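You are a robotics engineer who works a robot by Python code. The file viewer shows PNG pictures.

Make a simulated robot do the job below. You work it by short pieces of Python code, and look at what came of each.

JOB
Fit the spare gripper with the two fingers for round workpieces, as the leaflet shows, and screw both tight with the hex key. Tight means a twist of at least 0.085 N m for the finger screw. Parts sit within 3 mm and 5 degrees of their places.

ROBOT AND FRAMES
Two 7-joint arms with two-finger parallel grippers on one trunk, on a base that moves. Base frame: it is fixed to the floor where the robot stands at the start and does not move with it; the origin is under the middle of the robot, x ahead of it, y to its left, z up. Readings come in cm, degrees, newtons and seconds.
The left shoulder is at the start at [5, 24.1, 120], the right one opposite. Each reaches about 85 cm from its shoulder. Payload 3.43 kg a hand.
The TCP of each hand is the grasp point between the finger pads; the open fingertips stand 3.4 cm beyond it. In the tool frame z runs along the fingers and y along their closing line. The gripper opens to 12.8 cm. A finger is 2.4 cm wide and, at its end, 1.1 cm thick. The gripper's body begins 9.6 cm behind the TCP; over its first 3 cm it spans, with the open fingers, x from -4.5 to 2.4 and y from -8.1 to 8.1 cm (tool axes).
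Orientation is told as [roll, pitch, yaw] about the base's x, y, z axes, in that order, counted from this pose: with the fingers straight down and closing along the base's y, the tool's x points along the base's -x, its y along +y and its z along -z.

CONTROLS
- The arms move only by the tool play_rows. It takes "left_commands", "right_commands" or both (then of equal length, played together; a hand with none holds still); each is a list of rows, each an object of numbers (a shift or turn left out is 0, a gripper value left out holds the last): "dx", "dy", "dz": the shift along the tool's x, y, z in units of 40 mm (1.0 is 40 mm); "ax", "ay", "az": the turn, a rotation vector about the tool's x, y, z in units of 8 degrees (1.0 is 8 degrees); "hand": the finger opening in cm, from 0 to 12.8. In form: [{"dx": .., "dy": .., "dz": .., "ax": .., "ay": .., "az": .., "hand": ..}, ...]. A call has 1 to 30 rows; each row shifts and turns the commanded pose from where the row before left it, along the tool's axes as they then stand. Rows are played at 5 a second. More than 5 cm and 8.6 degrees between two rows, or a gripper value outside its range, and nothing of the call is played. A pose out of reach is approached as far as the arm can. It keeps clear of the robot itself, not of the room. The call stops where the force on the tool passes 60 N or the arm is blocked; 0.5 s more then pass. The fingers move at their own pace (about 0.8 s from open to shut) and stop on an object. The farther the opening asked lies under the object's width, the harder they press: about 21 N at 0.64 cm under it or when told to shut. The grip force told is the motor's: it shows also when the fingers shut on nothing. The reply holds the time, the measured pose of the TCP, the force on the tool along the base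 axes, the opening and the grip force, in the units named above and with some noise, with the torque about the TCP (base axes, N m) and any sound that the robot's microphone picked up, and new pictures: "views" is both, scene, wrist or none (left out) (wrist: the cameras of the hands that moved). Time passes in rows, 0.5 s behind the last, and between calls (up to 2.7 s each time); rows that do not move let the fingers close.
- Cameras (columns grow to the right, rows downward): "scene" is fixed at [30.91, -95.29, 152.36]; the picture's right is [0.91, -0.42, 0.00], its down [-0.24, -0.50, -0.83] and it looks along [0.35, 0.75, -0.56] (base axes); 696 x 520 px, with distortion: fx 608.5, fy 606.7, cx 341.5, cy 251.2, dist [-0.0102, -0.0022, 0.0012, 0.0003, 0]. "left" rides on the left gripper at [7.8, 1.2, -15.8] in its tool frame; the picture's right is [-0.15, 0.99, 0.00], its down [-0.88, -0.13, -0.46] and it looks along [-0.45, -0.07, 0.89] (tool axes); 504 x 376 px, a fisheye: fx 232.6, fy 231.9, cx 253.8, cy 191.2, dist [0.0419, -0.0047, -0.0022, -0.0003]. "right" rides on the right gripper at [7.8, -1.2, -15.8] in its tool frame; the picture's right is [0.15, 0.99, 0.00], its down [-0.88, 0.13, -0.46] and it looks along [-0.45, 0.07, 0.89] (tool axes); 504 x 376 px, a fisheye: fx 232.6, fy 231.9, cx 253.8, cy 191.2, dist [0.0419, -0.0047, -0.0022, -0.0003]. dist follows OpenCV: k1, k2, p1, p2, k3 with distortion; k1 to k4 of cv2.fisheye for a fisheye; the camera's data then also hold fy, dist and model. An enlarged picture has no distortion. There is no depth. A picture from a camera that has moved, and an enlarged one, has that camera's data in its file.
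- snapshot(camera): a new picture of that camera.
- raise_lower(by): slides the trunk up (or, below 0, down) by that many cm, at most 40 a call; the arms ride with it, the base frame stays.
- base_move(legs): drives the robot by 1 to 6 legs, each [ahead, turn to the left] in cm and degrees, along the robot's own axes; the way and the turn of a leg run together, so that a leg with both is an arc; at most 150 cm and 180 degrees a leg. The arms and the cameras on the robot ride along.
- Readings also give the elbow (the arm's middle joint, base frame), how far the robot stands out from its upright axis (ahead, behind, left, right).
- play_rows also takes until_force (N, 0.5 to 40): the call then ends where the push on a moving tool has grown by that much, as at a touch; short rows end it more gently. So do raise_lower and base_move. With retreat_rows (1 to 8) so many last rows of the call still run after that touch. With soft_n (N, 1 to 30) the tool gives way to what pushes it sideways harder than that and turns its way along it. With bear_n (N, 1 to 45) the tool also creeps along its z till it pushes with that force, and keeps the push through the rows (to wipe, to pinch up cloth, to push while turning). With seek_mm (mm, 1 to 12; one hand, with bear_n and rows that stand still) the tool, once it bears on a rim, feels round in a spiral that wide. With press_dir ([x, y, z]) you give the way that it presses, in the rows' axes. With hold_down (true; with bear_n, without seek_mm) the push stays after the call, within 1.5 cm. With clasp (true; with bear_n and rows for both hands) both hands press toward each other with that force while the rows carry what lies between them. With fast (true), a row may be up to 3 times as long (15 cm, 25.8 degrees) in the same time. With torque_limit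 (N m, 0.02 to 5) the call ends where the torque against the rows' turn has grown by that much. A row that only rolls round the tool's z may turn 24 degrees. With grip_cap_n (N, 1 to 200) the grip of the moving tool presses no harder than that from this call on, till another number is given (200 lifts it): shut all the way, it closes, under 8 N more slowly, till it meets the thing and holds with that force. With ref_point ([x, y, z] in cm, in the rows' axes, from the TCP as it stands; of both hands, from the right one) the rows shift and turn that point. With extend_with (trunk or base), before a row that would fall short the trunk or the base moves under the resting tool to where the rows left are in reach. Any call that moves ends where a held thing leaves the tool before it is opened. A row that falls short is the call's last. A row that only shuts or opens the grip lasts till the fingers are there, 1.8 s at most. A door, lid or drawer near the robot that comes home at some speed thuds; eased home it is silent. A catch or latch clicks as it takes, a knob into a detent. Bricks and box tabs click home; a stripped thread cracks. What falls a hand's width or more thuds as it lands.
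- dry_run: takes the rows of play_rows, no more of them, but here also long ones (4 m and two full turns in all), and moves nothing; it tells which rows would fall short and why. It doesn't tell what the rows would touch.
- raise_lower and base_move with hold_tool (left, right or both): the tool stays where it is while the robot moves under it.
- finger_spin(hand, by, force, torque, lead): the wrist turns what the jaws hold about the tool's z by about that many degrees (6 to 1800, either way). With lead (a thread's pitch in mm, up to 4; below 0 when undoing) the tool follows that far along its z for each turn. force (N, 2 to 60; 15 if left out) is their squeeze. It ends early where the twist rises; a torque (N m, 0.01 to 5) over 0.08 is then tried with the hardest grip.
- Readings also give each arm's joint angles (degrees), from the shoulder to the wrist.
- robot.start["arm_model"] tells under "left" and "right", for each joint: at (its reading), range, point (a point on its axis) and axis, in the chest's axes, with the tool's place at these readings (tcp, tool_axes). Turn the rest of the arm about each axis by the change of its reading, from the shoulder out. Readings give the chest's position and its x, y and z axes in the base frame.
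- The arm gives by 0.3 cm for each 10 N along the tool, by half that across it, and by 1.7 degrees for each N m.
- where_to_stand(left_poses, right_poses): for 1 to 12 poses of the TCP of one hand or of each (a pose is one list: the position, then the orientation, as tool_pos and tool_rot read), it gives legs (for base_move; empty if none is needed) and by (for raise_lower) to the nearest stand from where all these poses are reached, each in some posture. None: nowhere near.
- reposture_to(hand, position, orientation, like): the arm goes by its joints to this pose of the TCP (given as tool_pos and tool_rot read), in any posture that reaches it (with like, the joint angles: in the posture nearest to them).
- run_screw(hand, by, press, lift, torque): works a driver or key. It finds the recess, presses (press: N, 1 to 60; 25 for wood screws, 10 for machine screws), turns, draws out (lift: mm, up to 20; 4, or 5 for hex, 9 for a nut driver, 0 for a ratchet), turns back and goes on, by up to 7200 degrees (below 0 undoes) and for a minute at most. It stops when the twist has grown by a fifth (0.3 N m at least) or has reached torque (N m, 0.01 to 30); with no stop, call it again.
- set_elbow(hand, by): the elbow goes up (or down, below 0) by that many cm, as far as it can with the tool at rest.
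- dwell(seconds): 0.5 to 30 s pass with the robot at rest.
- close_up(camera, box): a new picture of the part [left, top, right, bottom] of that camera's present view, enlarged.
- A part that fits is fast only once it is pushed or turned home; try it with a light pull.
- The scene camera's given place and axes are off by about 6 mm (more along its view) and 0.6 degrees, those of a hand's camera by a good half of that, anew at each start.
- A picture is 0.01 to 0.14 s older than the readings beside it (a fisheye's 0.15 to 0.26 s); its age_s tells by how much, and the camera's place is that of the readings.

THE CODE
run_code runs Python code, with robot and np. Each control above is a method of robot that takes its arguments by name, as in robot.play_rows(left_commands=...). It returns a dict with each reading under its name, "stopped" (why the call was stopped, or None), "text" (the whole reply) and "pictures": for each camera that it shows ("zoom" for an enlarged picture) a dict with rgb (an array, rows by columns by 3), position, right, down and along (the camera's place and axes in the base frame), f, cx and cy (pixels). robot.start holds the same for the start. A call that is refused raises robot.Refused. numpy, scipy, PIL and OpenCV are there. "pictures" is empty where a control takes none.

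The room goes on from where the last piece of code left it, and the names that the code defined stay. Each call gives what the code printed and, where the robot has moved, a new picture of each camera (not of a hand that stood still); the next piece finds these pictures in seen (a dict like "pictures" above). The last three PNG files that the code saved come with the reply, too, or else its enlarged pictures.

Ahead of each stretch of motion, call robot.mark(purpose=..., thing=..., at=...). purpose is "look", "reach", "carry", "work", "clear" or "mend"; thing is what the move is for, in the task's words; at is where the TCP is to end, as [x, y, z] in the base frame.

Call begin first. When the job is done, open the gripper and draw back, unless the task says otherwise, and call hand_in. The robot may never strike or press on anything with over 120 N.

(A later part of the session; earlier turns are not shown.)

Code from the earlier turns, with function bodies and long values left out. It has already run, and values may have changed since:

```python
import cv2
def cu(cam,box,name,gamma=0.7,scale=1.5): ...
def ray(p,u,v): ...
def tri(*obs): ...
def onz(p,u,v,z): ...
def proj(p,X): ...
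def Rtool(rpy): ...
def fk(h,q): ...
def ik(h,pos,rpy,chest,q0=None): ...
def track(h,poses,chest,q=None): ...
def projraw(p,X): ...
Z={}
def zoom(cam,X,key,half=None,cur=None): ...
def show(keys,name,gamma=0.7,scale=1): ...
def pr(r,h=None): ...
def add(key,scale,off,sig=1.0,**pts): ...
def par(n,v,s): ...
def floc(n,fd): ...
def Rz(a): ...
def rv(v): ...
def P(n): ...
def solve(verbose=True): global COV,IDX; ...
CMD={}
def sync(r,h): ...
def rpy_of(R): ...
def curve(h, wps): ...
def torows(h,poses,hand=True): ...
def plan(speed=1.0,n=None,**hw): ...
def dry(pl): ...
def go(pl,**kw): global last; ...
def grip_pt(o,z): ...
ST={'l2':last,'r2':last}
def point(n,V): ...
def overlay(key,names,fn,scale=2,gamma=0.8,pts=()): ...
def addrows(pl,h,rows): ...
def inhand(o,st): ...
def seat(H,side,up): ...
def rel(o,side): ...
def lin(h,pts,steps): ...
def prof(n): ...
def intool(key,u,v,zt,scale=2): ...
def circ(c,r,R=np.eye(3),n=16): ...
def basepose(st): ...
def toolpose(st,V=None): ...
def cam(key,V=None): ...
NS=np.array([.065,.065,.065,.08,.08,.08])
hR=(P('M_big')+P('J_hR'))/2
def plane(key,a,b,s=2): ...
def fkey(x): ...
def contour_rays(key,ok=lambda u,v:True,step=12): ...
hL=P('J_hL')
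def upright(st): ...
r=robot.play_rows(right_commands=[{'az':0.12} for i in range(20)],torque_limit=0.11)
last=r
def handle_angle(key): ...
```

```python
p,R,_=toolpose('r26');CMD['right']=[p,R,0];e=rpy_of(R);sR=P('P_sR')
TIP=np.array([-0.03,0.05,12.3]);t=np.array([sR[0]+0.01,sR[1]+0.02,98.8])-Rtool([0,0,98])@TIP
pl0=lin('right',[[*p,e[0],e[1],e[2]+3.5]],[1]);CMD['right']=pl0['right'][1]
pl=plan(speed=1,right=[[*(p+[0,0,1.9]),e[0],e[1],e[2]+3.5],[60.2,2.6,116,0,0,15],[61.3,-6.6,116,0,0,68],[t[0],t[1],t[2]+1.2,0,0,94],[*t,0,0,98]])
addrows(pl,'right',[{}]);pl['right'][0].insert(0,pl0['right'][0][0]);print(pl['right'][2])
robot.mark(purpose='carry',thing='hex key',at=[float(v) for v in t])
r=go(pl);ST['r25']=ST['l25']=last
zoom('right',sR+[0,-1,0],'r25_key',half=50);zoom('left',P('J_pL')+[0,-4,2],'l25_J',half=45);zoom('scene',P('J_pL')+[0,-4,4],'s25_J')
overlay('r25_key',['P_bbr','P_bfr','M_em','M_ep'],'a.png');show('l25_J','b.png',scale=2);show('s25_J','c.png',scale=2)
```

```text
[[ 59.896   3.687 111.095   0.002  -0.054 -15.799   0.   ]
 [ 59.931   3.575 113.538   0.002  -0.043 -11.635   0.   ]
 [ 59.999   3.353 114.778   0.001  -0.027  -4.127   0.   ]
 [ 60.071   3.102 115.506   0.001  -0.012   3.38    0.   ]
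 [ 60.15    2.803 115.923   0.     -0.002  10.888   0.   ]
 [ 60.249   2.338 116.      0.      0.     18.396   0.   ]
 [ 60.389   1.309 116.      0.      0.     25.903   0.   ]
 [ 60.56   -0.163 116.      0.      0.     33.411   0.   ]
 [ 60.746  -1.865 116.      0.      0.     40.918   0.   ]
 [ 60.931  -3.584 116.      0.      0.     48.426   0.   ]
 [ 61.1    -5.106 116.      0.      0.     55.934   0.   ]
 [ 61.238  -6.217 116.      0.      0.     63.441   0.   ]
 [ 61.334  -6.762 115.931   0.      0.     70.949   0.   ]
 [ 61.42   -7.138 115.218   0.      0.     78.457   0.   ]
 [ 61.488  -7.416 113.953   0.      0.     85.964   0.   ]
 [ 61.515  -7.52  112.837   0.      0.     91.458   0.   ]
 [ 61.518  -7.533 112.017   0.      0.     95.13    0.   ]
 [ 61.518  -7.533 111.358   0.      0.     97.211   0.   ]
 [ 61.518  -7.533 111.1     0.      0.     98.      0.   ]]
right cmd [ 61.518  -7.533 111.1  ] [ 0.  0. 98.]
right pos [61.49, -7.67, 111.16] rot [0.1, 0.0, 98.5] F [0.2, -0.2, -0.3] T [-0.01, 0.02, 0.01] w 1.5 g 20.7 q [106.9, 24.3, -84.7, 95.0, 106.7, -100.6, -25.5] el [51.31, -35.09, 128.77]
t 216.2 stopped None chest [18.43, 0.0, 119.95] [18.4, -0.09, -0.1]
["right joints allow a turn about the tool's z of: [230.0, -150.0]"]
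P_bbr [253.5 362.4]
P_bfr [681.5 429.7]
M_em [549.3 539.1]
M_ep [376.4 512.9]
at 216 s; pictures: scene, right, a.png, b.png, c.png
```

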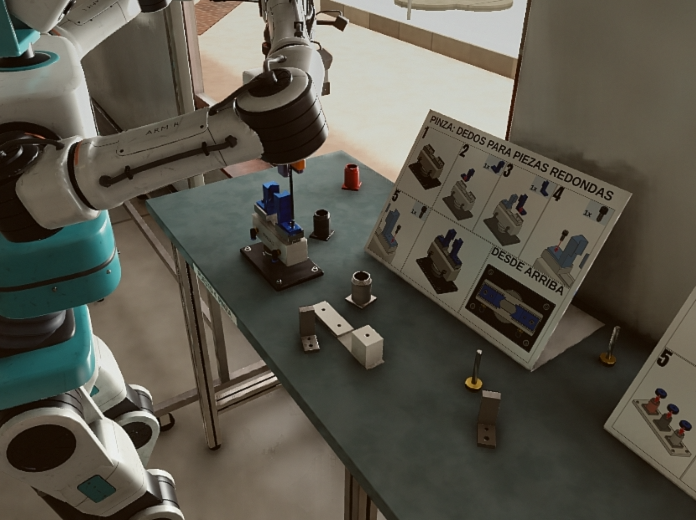

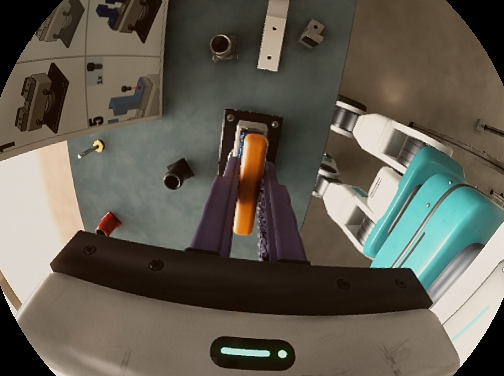

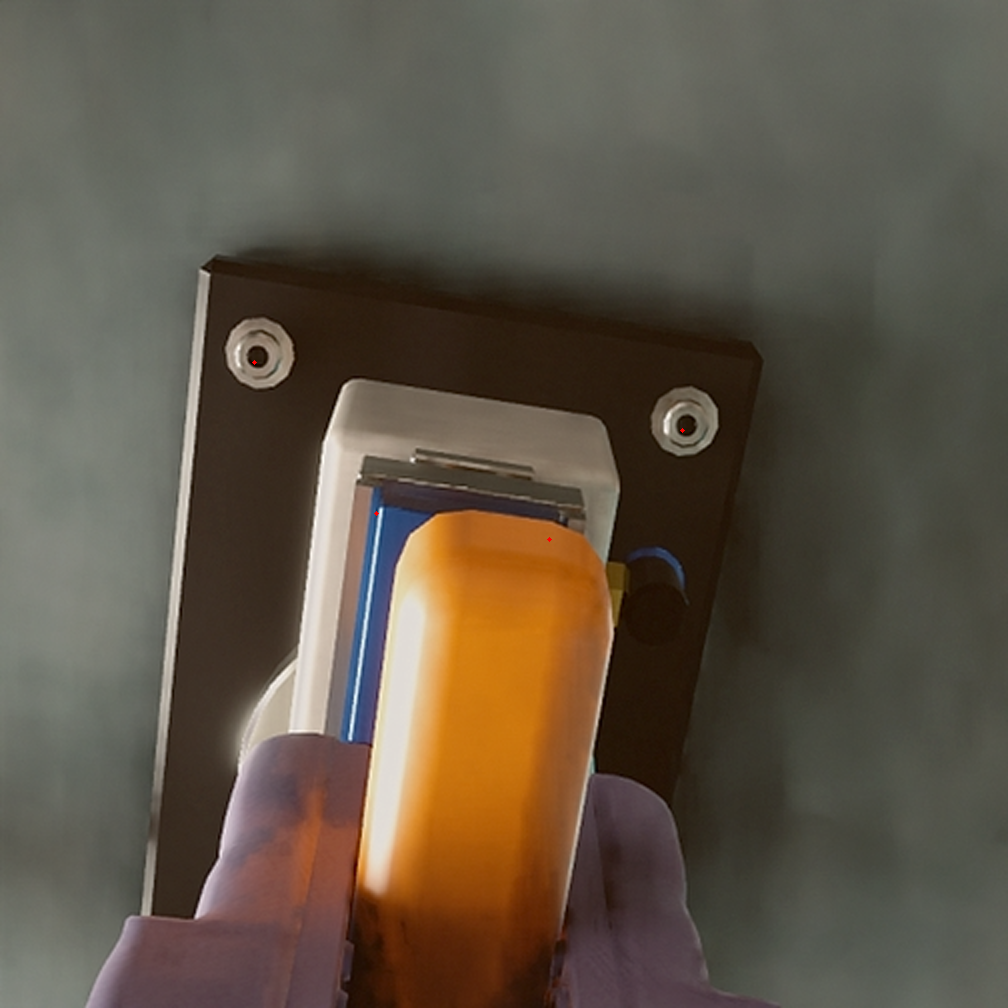

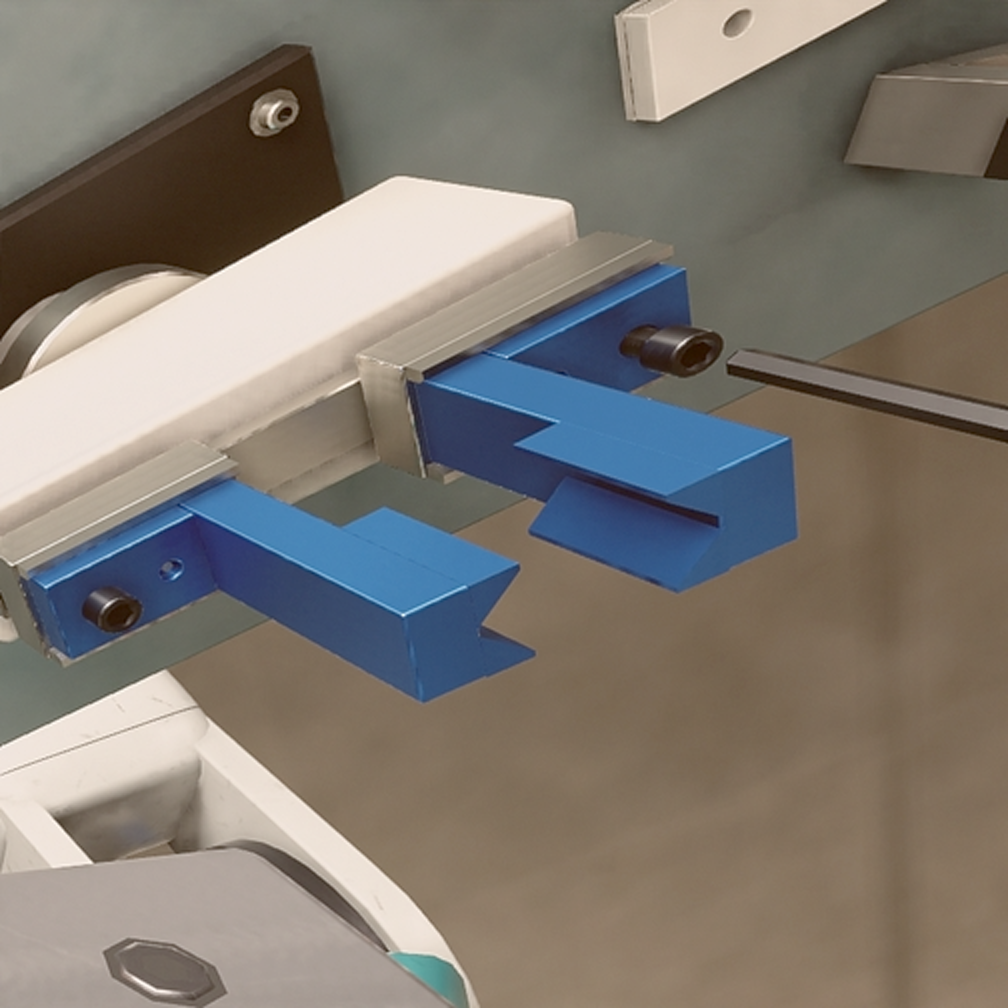

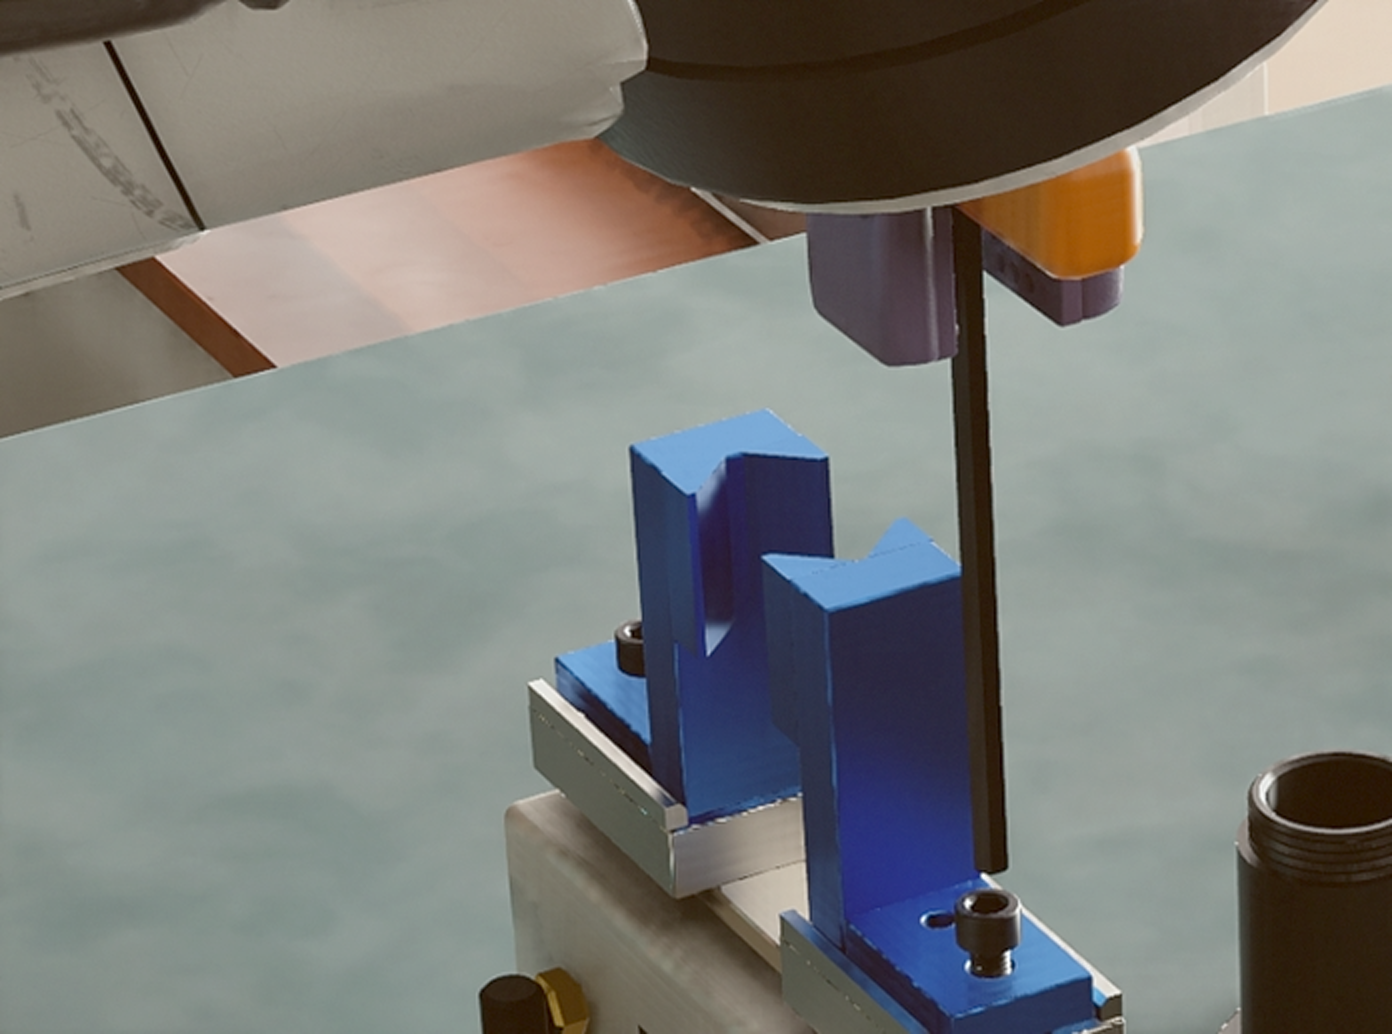

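```python
par('n_r25',np.zeros(6),NS);par('n_l25',np.zeros(6),NS)
add('r25_key',2,0,P_bbr=(257,357),P_bfr=(686,425),M_ep=(379,506))
add('l25_J',2,0,M_ep=(684,269),M_tp=(790,439),M_tm=(798,538),M_vp=(668,496),M_vm=(678,593),F_small=(171,570),F_tm=(403,616),F_tp=(423,703),F_vm=(520,565),F_vp=(537,655),P_bbr=(284,113),P_sR=(699,354))
add('s25_J',2,0,P_sR=(987,906))
solve(['n_r25','P_sR'])
p,R,_=toolpose('r25');print(p,rpy_of(R))
tp=tri((cam('l25_J'),741/2-.25,363/2-.25),(cam('s25_J'),992/2-.25,865/2-.25));print(tp,R.T@(tp[0]-p),tp[0]-P('P_sR'))
```

```text
P_sR [61.449 -7.539 98.118] +- [0.026 0.033 0.066]
n_r25 [ 0.008  0.068  0.008  0.045 -0.028  0.004] +- [0.037 0.039 0.062 0.068 0.067 0.078]
rms 0.6162184647976305 it 2
  big ('l4_J', 'E_tp') [-2.537  0.365]
  big ('l4_J', 'E_tm') [2.49  0.624]
  big ('s14_scr', 'T_r14m') [-2.661 -2.35 ]
  big ('s16_J', 'T_r16m') [-2.67   0.787]
[ 61.51   -7.56  111.212] [ 0.001 -0.012 98.444]
(array([61.501, -7.584, 98.831]), array([0.033, 0.033])) [ 0.025  0.012 12.381] [ 0.052 -0.044  0.713]
at 216 s; pictures: none, as the robot has not moved
```

```python
robot.mark(purpose='work',thing='second finger screw',at=[61.5,-7.5,109.6])
def drive(n,by):
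    global last
    r=robot.run_screw(hand='right',by=by,press=10,lift=5,torque=0.16);last=r;pr(r,'right');print(r['text'].split('chest axes')[1]);ST['r%d'%n]=ST['l%d'%n]=last
    zoom('left',P('J_pL')+[0,-4,2],'l%d_J'%n,half=45);zoom('scene',P('J_pL')+[0,-4,3],'s%d_J'%n);zoom('right',hR+[0,0,13],'r%d_h'%n,half=75)
    show('l%d_J'%n,'b.png',scale=2);show('s%d_J'%n,'c.png',scale=2)
drive(27,2600)
```

```text
right pos [61.42, -7.46, 110.71] rot [0.2, 0.2, -72.4] F [0.3, -0.4, -0.3] T [0.03, -0.04, -0.01] w 1.49 g 21.4 q [111.9, 24.7, -91.9, 95.8, 110.6, -95.0, 144.2] el [49.88, -35.08, 130.89]
t 269.6 stopped None chest [18.42, 0.0, 120.0] [18.4, -0.09, -0.1]
: [[1.0, 0.0, -0.0001], [0.0, 1.0, 0.0], [0.0001, 0.0, 1.0]]
turned: 566.0
at 270 s; pictures: scene, right, b.png, c.png
```

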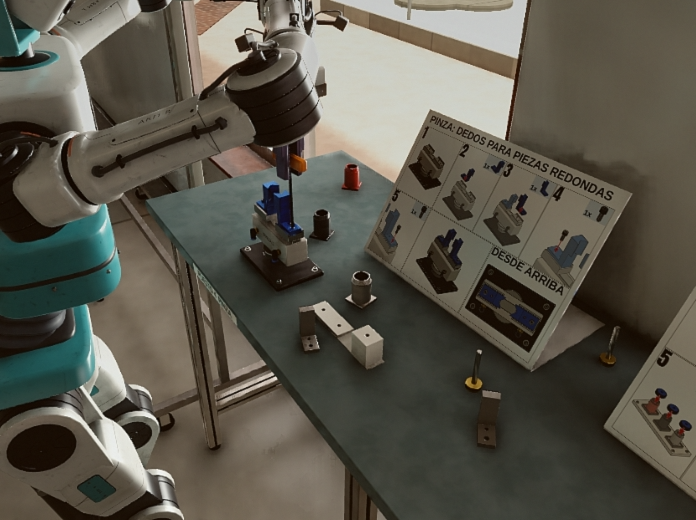

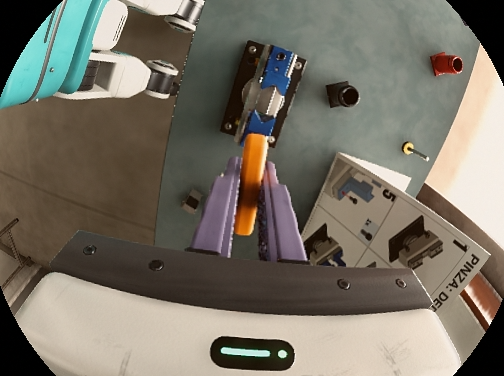

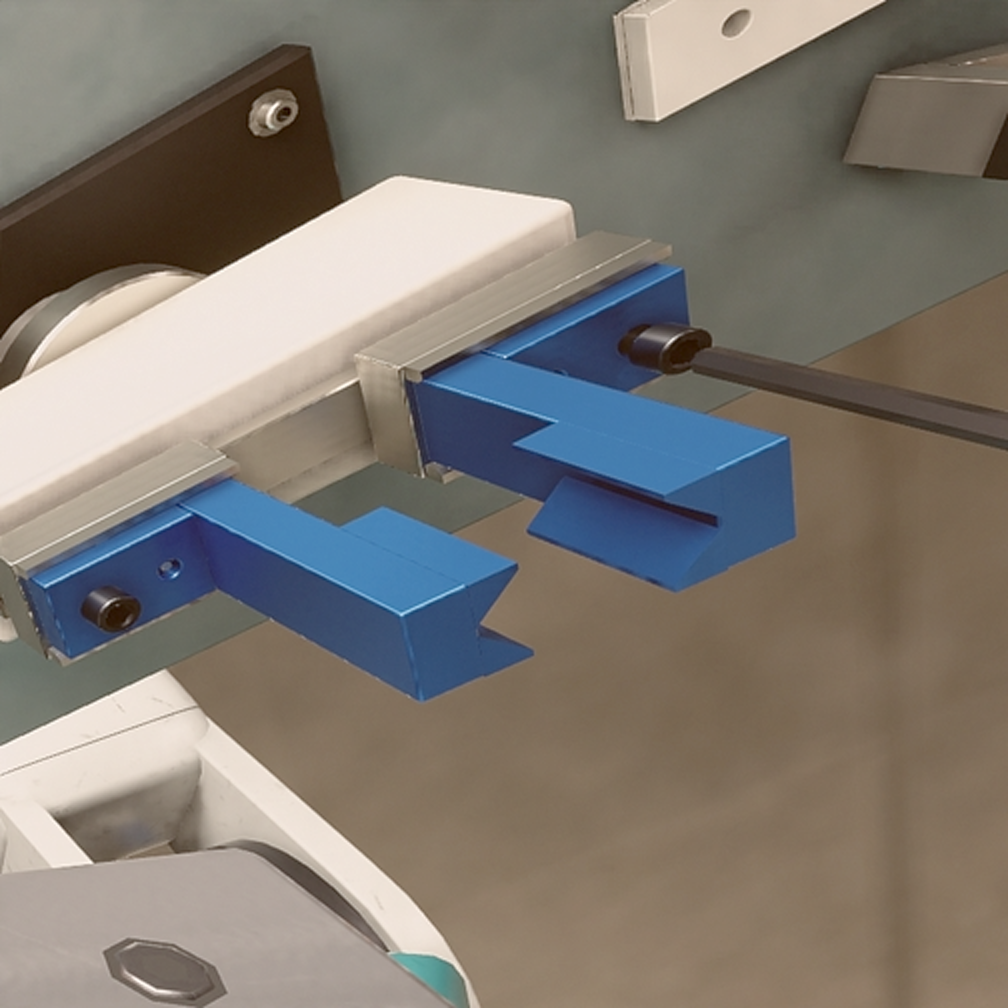

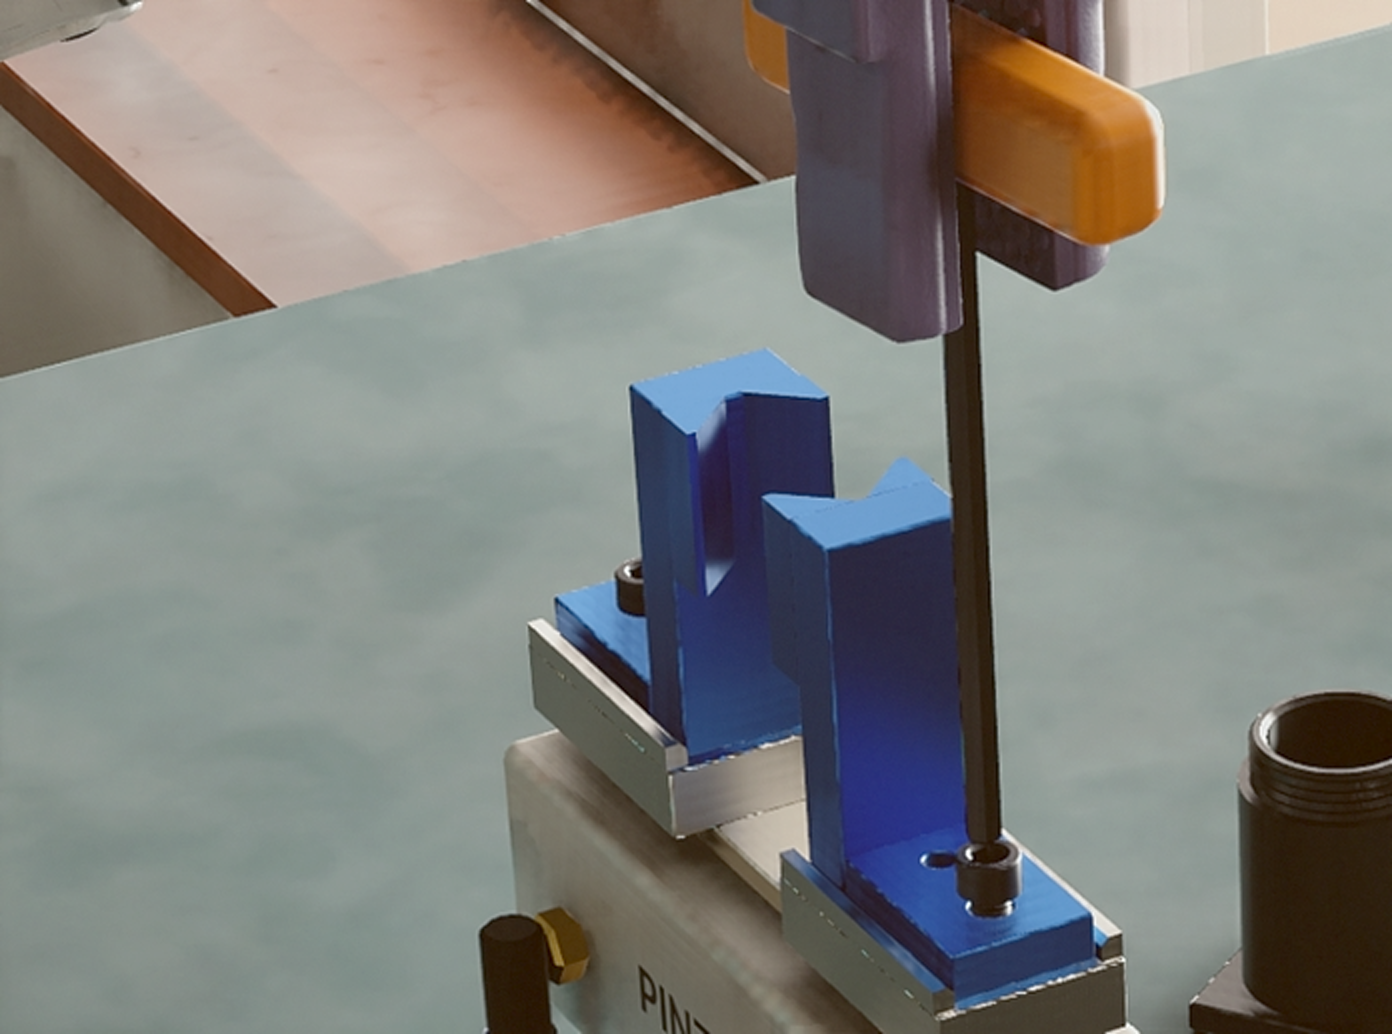

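```python
drive(28,2000)
```

```text
right pos [61.35, -7.39, 109.78] rot [0.5, -0.3, -83.8] F [-0.1, -0.4, 4.2] T [-0.05, 0.08, 0.01] w 1.49 g 21.3 q [110.7, 24.5, -91.5, 96.7, 108.9, -94.9, 156.6] el [50.64, -35.29, 129.99]
t 326.9 stopped None chest [18.4, 0.0, 119.94] [18.4, -0.09, -0.1]
: [[1.0, 0.0, 0.0003], [0.0, 1.0, 0.0], [-0.0003, 0.0, 1.0]]
turned: 703.0
at 327 s; pictures: scene, right, b.png, c.png
```

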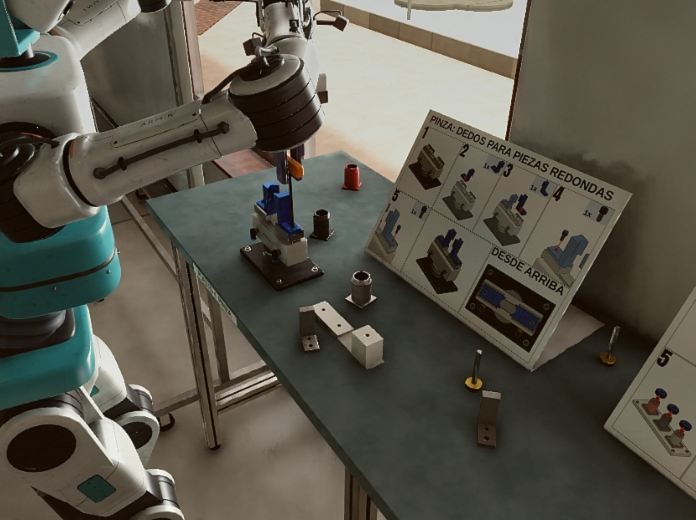

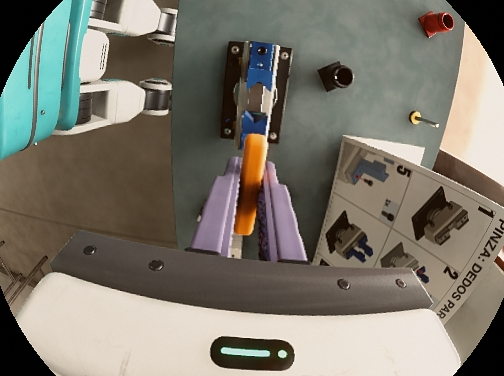

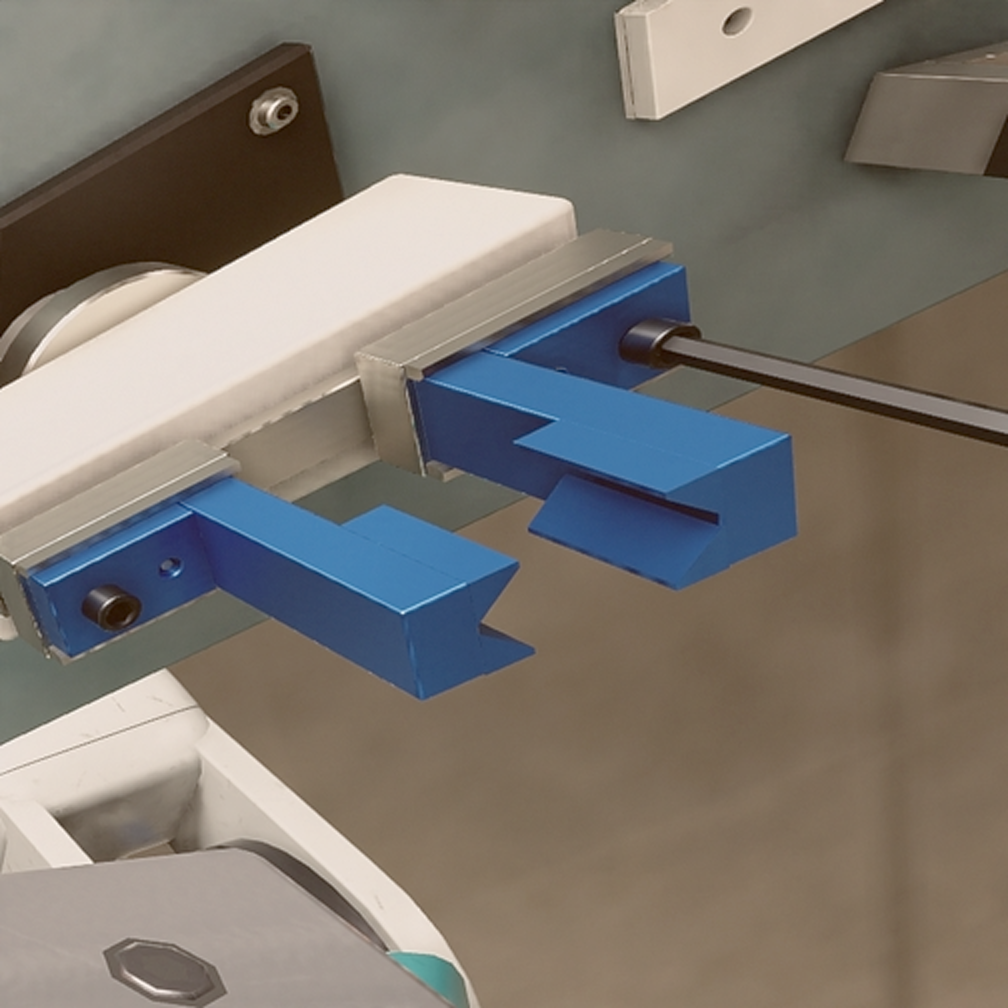

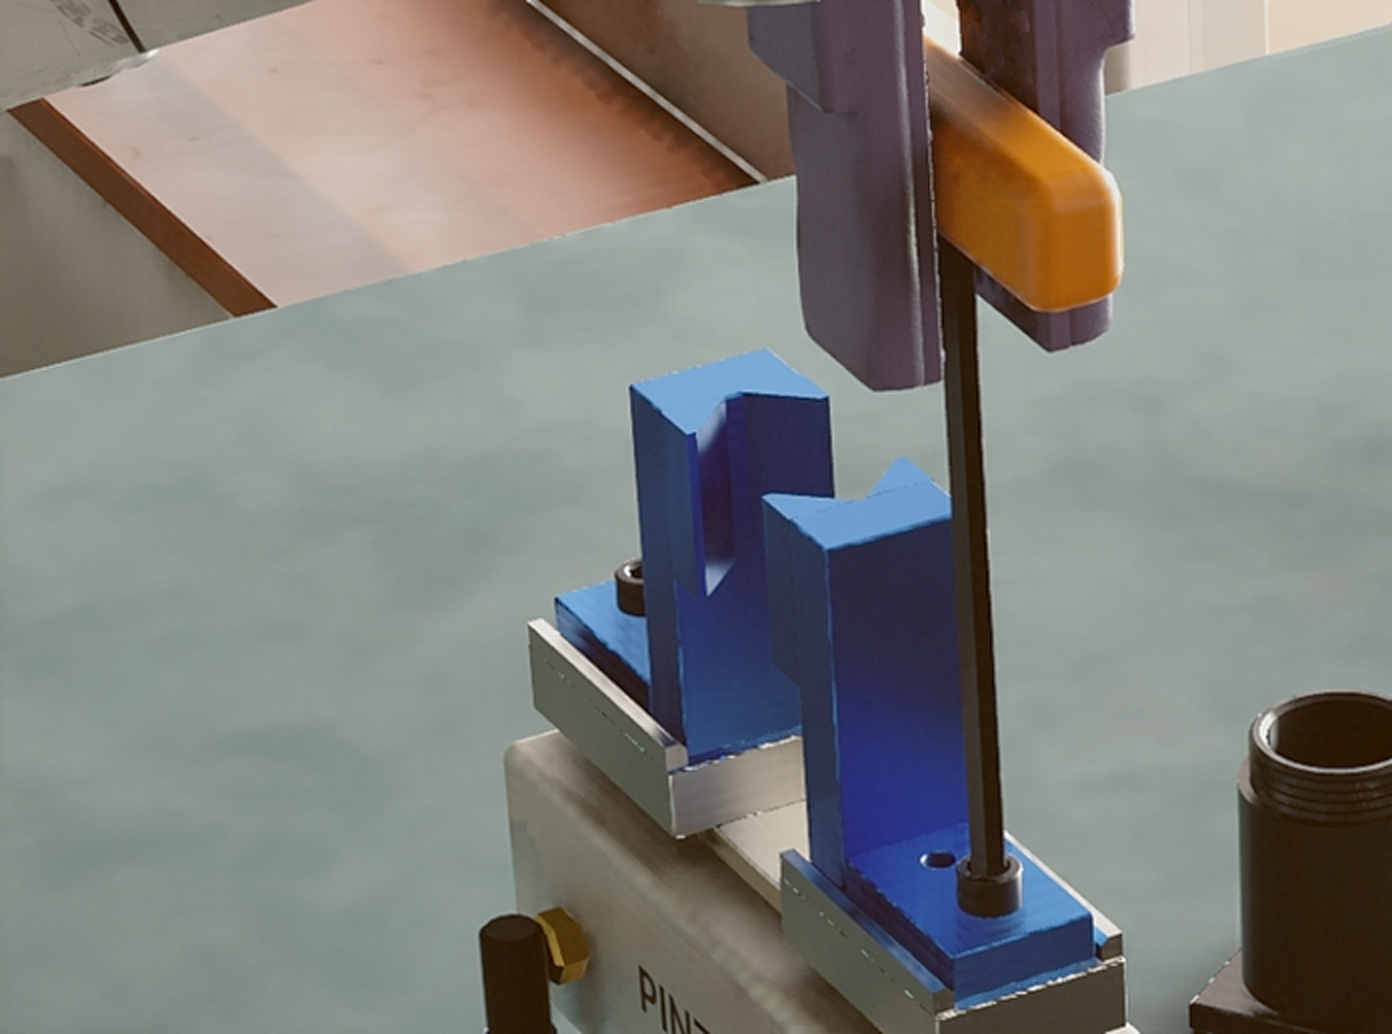

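```python
drive(29,1200)
```

```text
right pos [61.29, -7.44, 109.61] rot [-0.6, -0.2, 47.7] F [-0.7, 0.2, 0.1] T [0.01, -0.01, 0.01] w 1.5 g 21.0 q [104.0, 24.5, -83.4, 96.9, 103.9, -100.6, 26.6] el [51.5, -35.32, 127.21]
t 363.4 stopped the twist has grown chest [18.41, 0.0, 119.94] [18.4, -0.09, -0.1]
: [[1.0, 0.0, 0.0001], [0.0, 1.0, 0.0], [-0.0001, 0.0, 1.0]]
turned: 334.0
stopped: the twist has grown
at 363 s; pictures: scene, right, b.png, c.png
```

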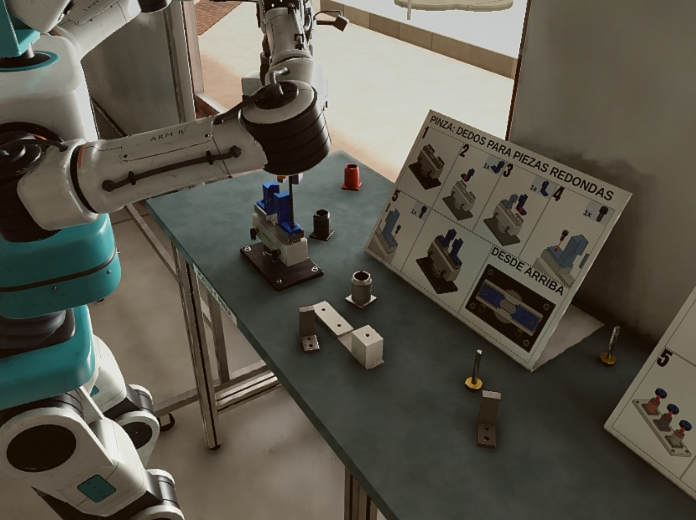

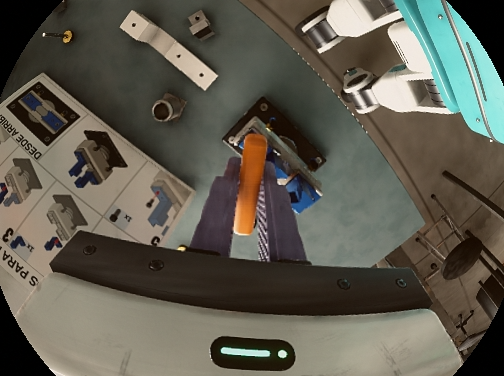

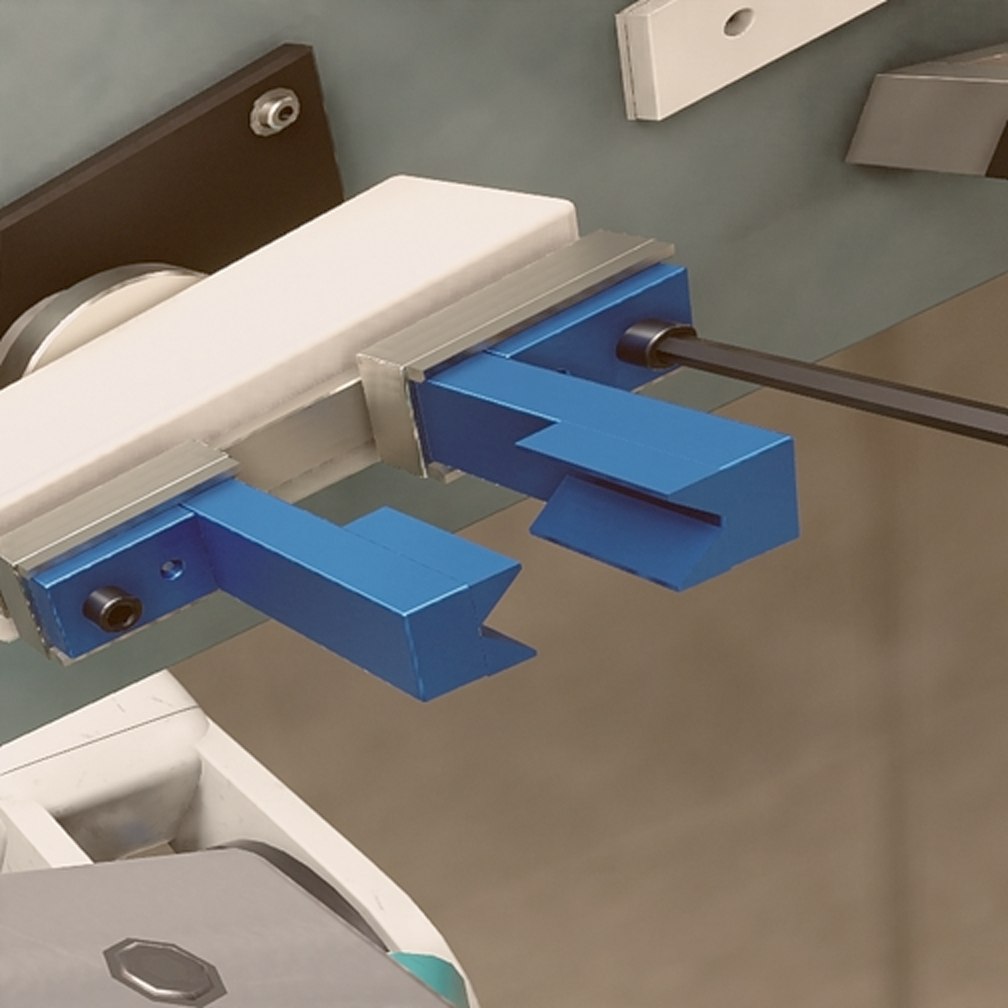

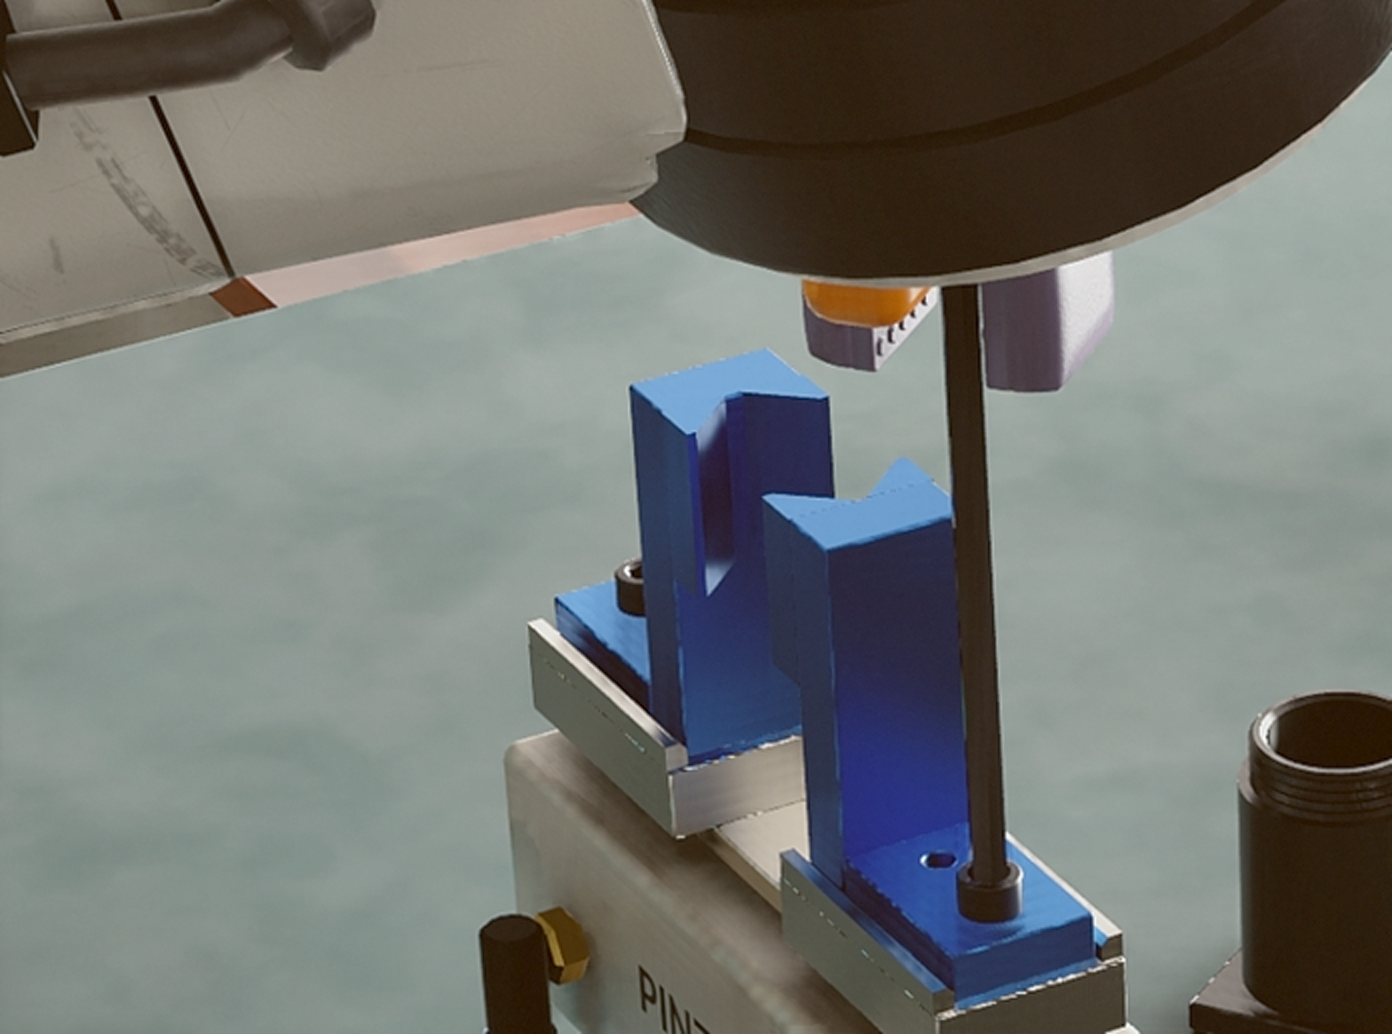

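```python
r=robot.play_rows(right_commands=[{'az':0.12} for i in range(18)],torque_limit=0.16);last=r;pr(r,'right');print(r['text'].split('chest axes')[1])
ST['r30']=ST['l30']=last;zoom('right',hR+[0,0,13],'r30_h',half=75);show(['r29_h','r30_h'],'a.png')
```

```text
right pos [61.31, -7.45, 109.61] rot [-0.3, -0.2, 37.1] F [-0.3, -0.2, 1.2] T [0.01, 0.04, 0.12] w 1.5 g 21.1 q [105.2, 24.6, -84.8, 96.7, 104.9, -99.6, 36.9] el [51.43, -35.4, 127.57]
t 366.4 stopped stopped in row 13 (right hand): the torque grew by the amount asked; the commanded pose is now the measured one chest [18.42, 0.0, 119.91] [18.4, -0.09, -0.1]
: [[1.0, 0.0, 0.0], [0.0, 1.0, 0.0], [0.0, 0.0, 1.0]]
stopped in row 13 (right hand): the torque grew by the amount asked; the commanded pose is now the measured one
at 366 s; pictures: scene, right, a.png
```

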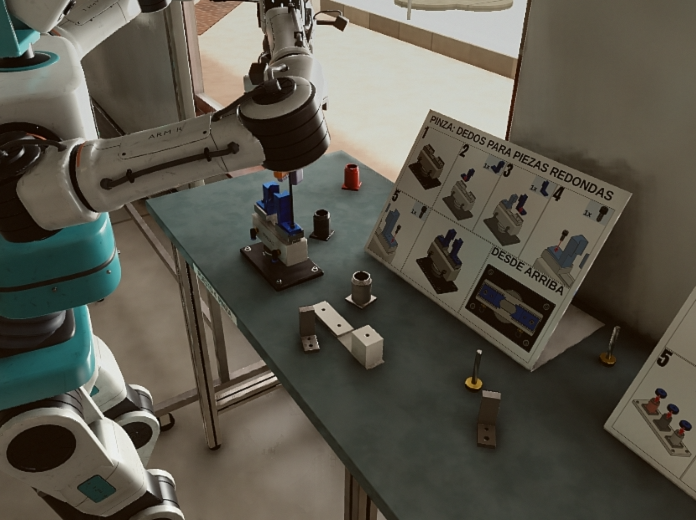

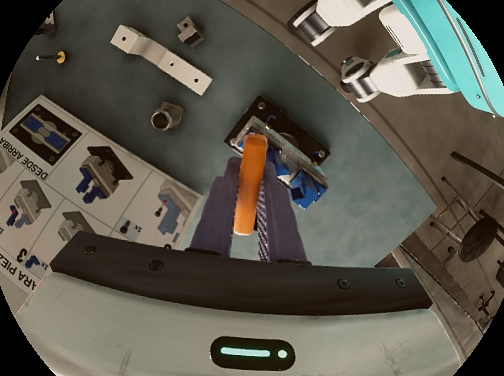

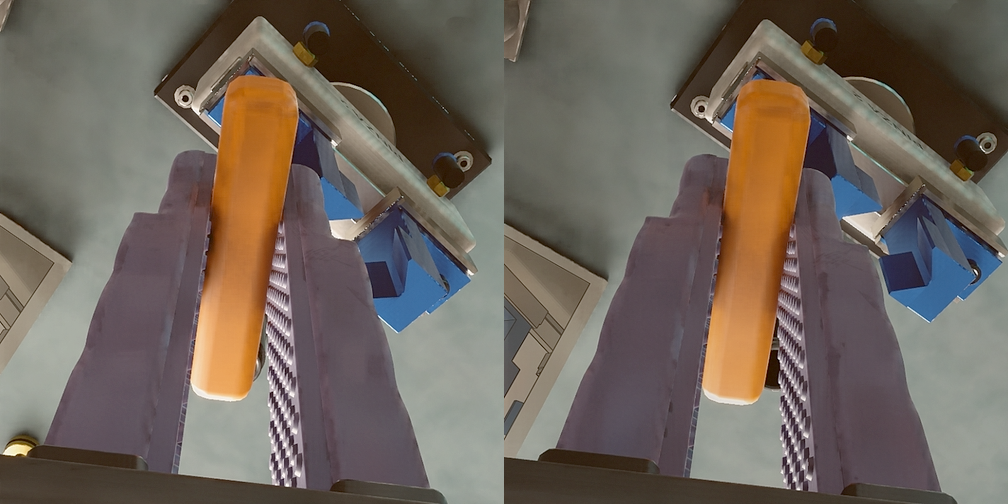

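```python
p,R,_=toolpose('r30');CMD['right']=[p,R,0];e=rpy_of(R)
KH=(P('P_kmm')+P('P_kpp')+P('P_kpm')+P('P_kmp'))/4
TIP=np.array([0,0.03,12.35]);t=KH+[0,0,0.8]-Rtool([0,0,98])@TIP
pl0=lin('right',[[*p,e[0],e[1],e[2]+4]],[1]);CMD['right']=pl0['right'][1]
pl=plan(speed=0.9,right=[[*(p+[0,0,1.7]),e[0],e[1],e[2]+4],[62,-14,112,0,0,60],[63.6,-29,107.5,0,0,93],[t[0],t[1],t[2]+1.0,0,0,98],[*t,0,0,98]])
addrows(pl,'right',[{}]);pl['right'][0].insert(0,pl0['right'][0][0]);print(pl['right'][2])
robot.mark(purpose='carry',thing='hex key',at=[float(t[0]),float(t[1]),98.7])
r=go(pl);ST['r31']=ST['l31']=last
zoom('right',KH,'r31_key',half=60);zoom('left',P('J_pL')+[0,-4,2],'l31_J',half=45);zoom('scene',KH+[0,0,3],'s31_key');zoom('left',KH+[0,0,1],'l31_key')
overlay('r31_key',['P_kmm','P_kmp','P_kpm','P_kpp','G_big','G_small'],'a.png');show('l31_key','b.png',scale=2);overlay('s31_key',['P_kmm','P_kmp','P_kpm','P_kpp'],'c.png',pts=[KH])
```

```text
[[ 61.331  -7.37  111.007  -0.279  -0.218  41.146   0.   ]
 [ 61.492  -8.987 111.789  -0.181  -0.142  45.949   0.   ]
 [ 61.732 -11.373 111.95   -0.065  -0.051  52.848   0.   ]
 [ 61.99  -13.901 112.     -0.     -0.     59.747   0.   ]
 [ 62.274 -16.676 111.771   0.      0.     66.646   0.   ]
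 [ 62.572 -19.595 111.15    0.      0.     73.546   0.   ]
 [ 62.892 -22.674 110.207   0.      0.     80.446   0.   ]
 [ 63.237 -25.867 108.972   0.      0.     87.124   0.   ]
 [ 63.597 -28.972 107.515   0.      0.     92.951   0.   ]
 [ 63.878 -31.137 106.254   0.      0.     96.364   0.   ]
 [ 64.023 -32.204 104.99    0.      0.     97.931   0.   ]
 [ 64.03  -32.252 104.038   0.      0.     98.      0.   ]
 [ 64.03  -32.252 103.676   0.      0.     98.      0.   ]]
right cmd [ 64.03  -32.252 103.676] [ 0.  0. 98.]
right pos [64.06, -32.31, 103.62] rot [0.0, 0.1, 97.9] F [-0.8, -0.5, -0.3] T [-0.01, 0.0, -0.02] w 1.5 g 20.7 q [96.9, 60.3, -85.8, 100.4, 95.3, -99.4, -57.2] el [40.51, -50.1, 122.09]
t 369.9 stopped None chest [18.36, 0.02, 120.11] [18.4, -0.09, -0.1]
["right joints allow a turn about the tool's z of: [230.0, -110.0]"]
P_kmm [604.7 446.6]
P_kmp [405.4 416.2]
P_kpm [564.6 683.9]
P_kpp [377.8 658.4]
G_big [771.8 859.8]
G_small [729.8 923.5]
P_kmm [746.4 915. ]
P_kmp [950.6 825.7]
P_kpm [572.6 741.4]
P_kpp [772.1 654.7]
at 370 s; pictures: scene, right, a.png, b.png, c.png
```

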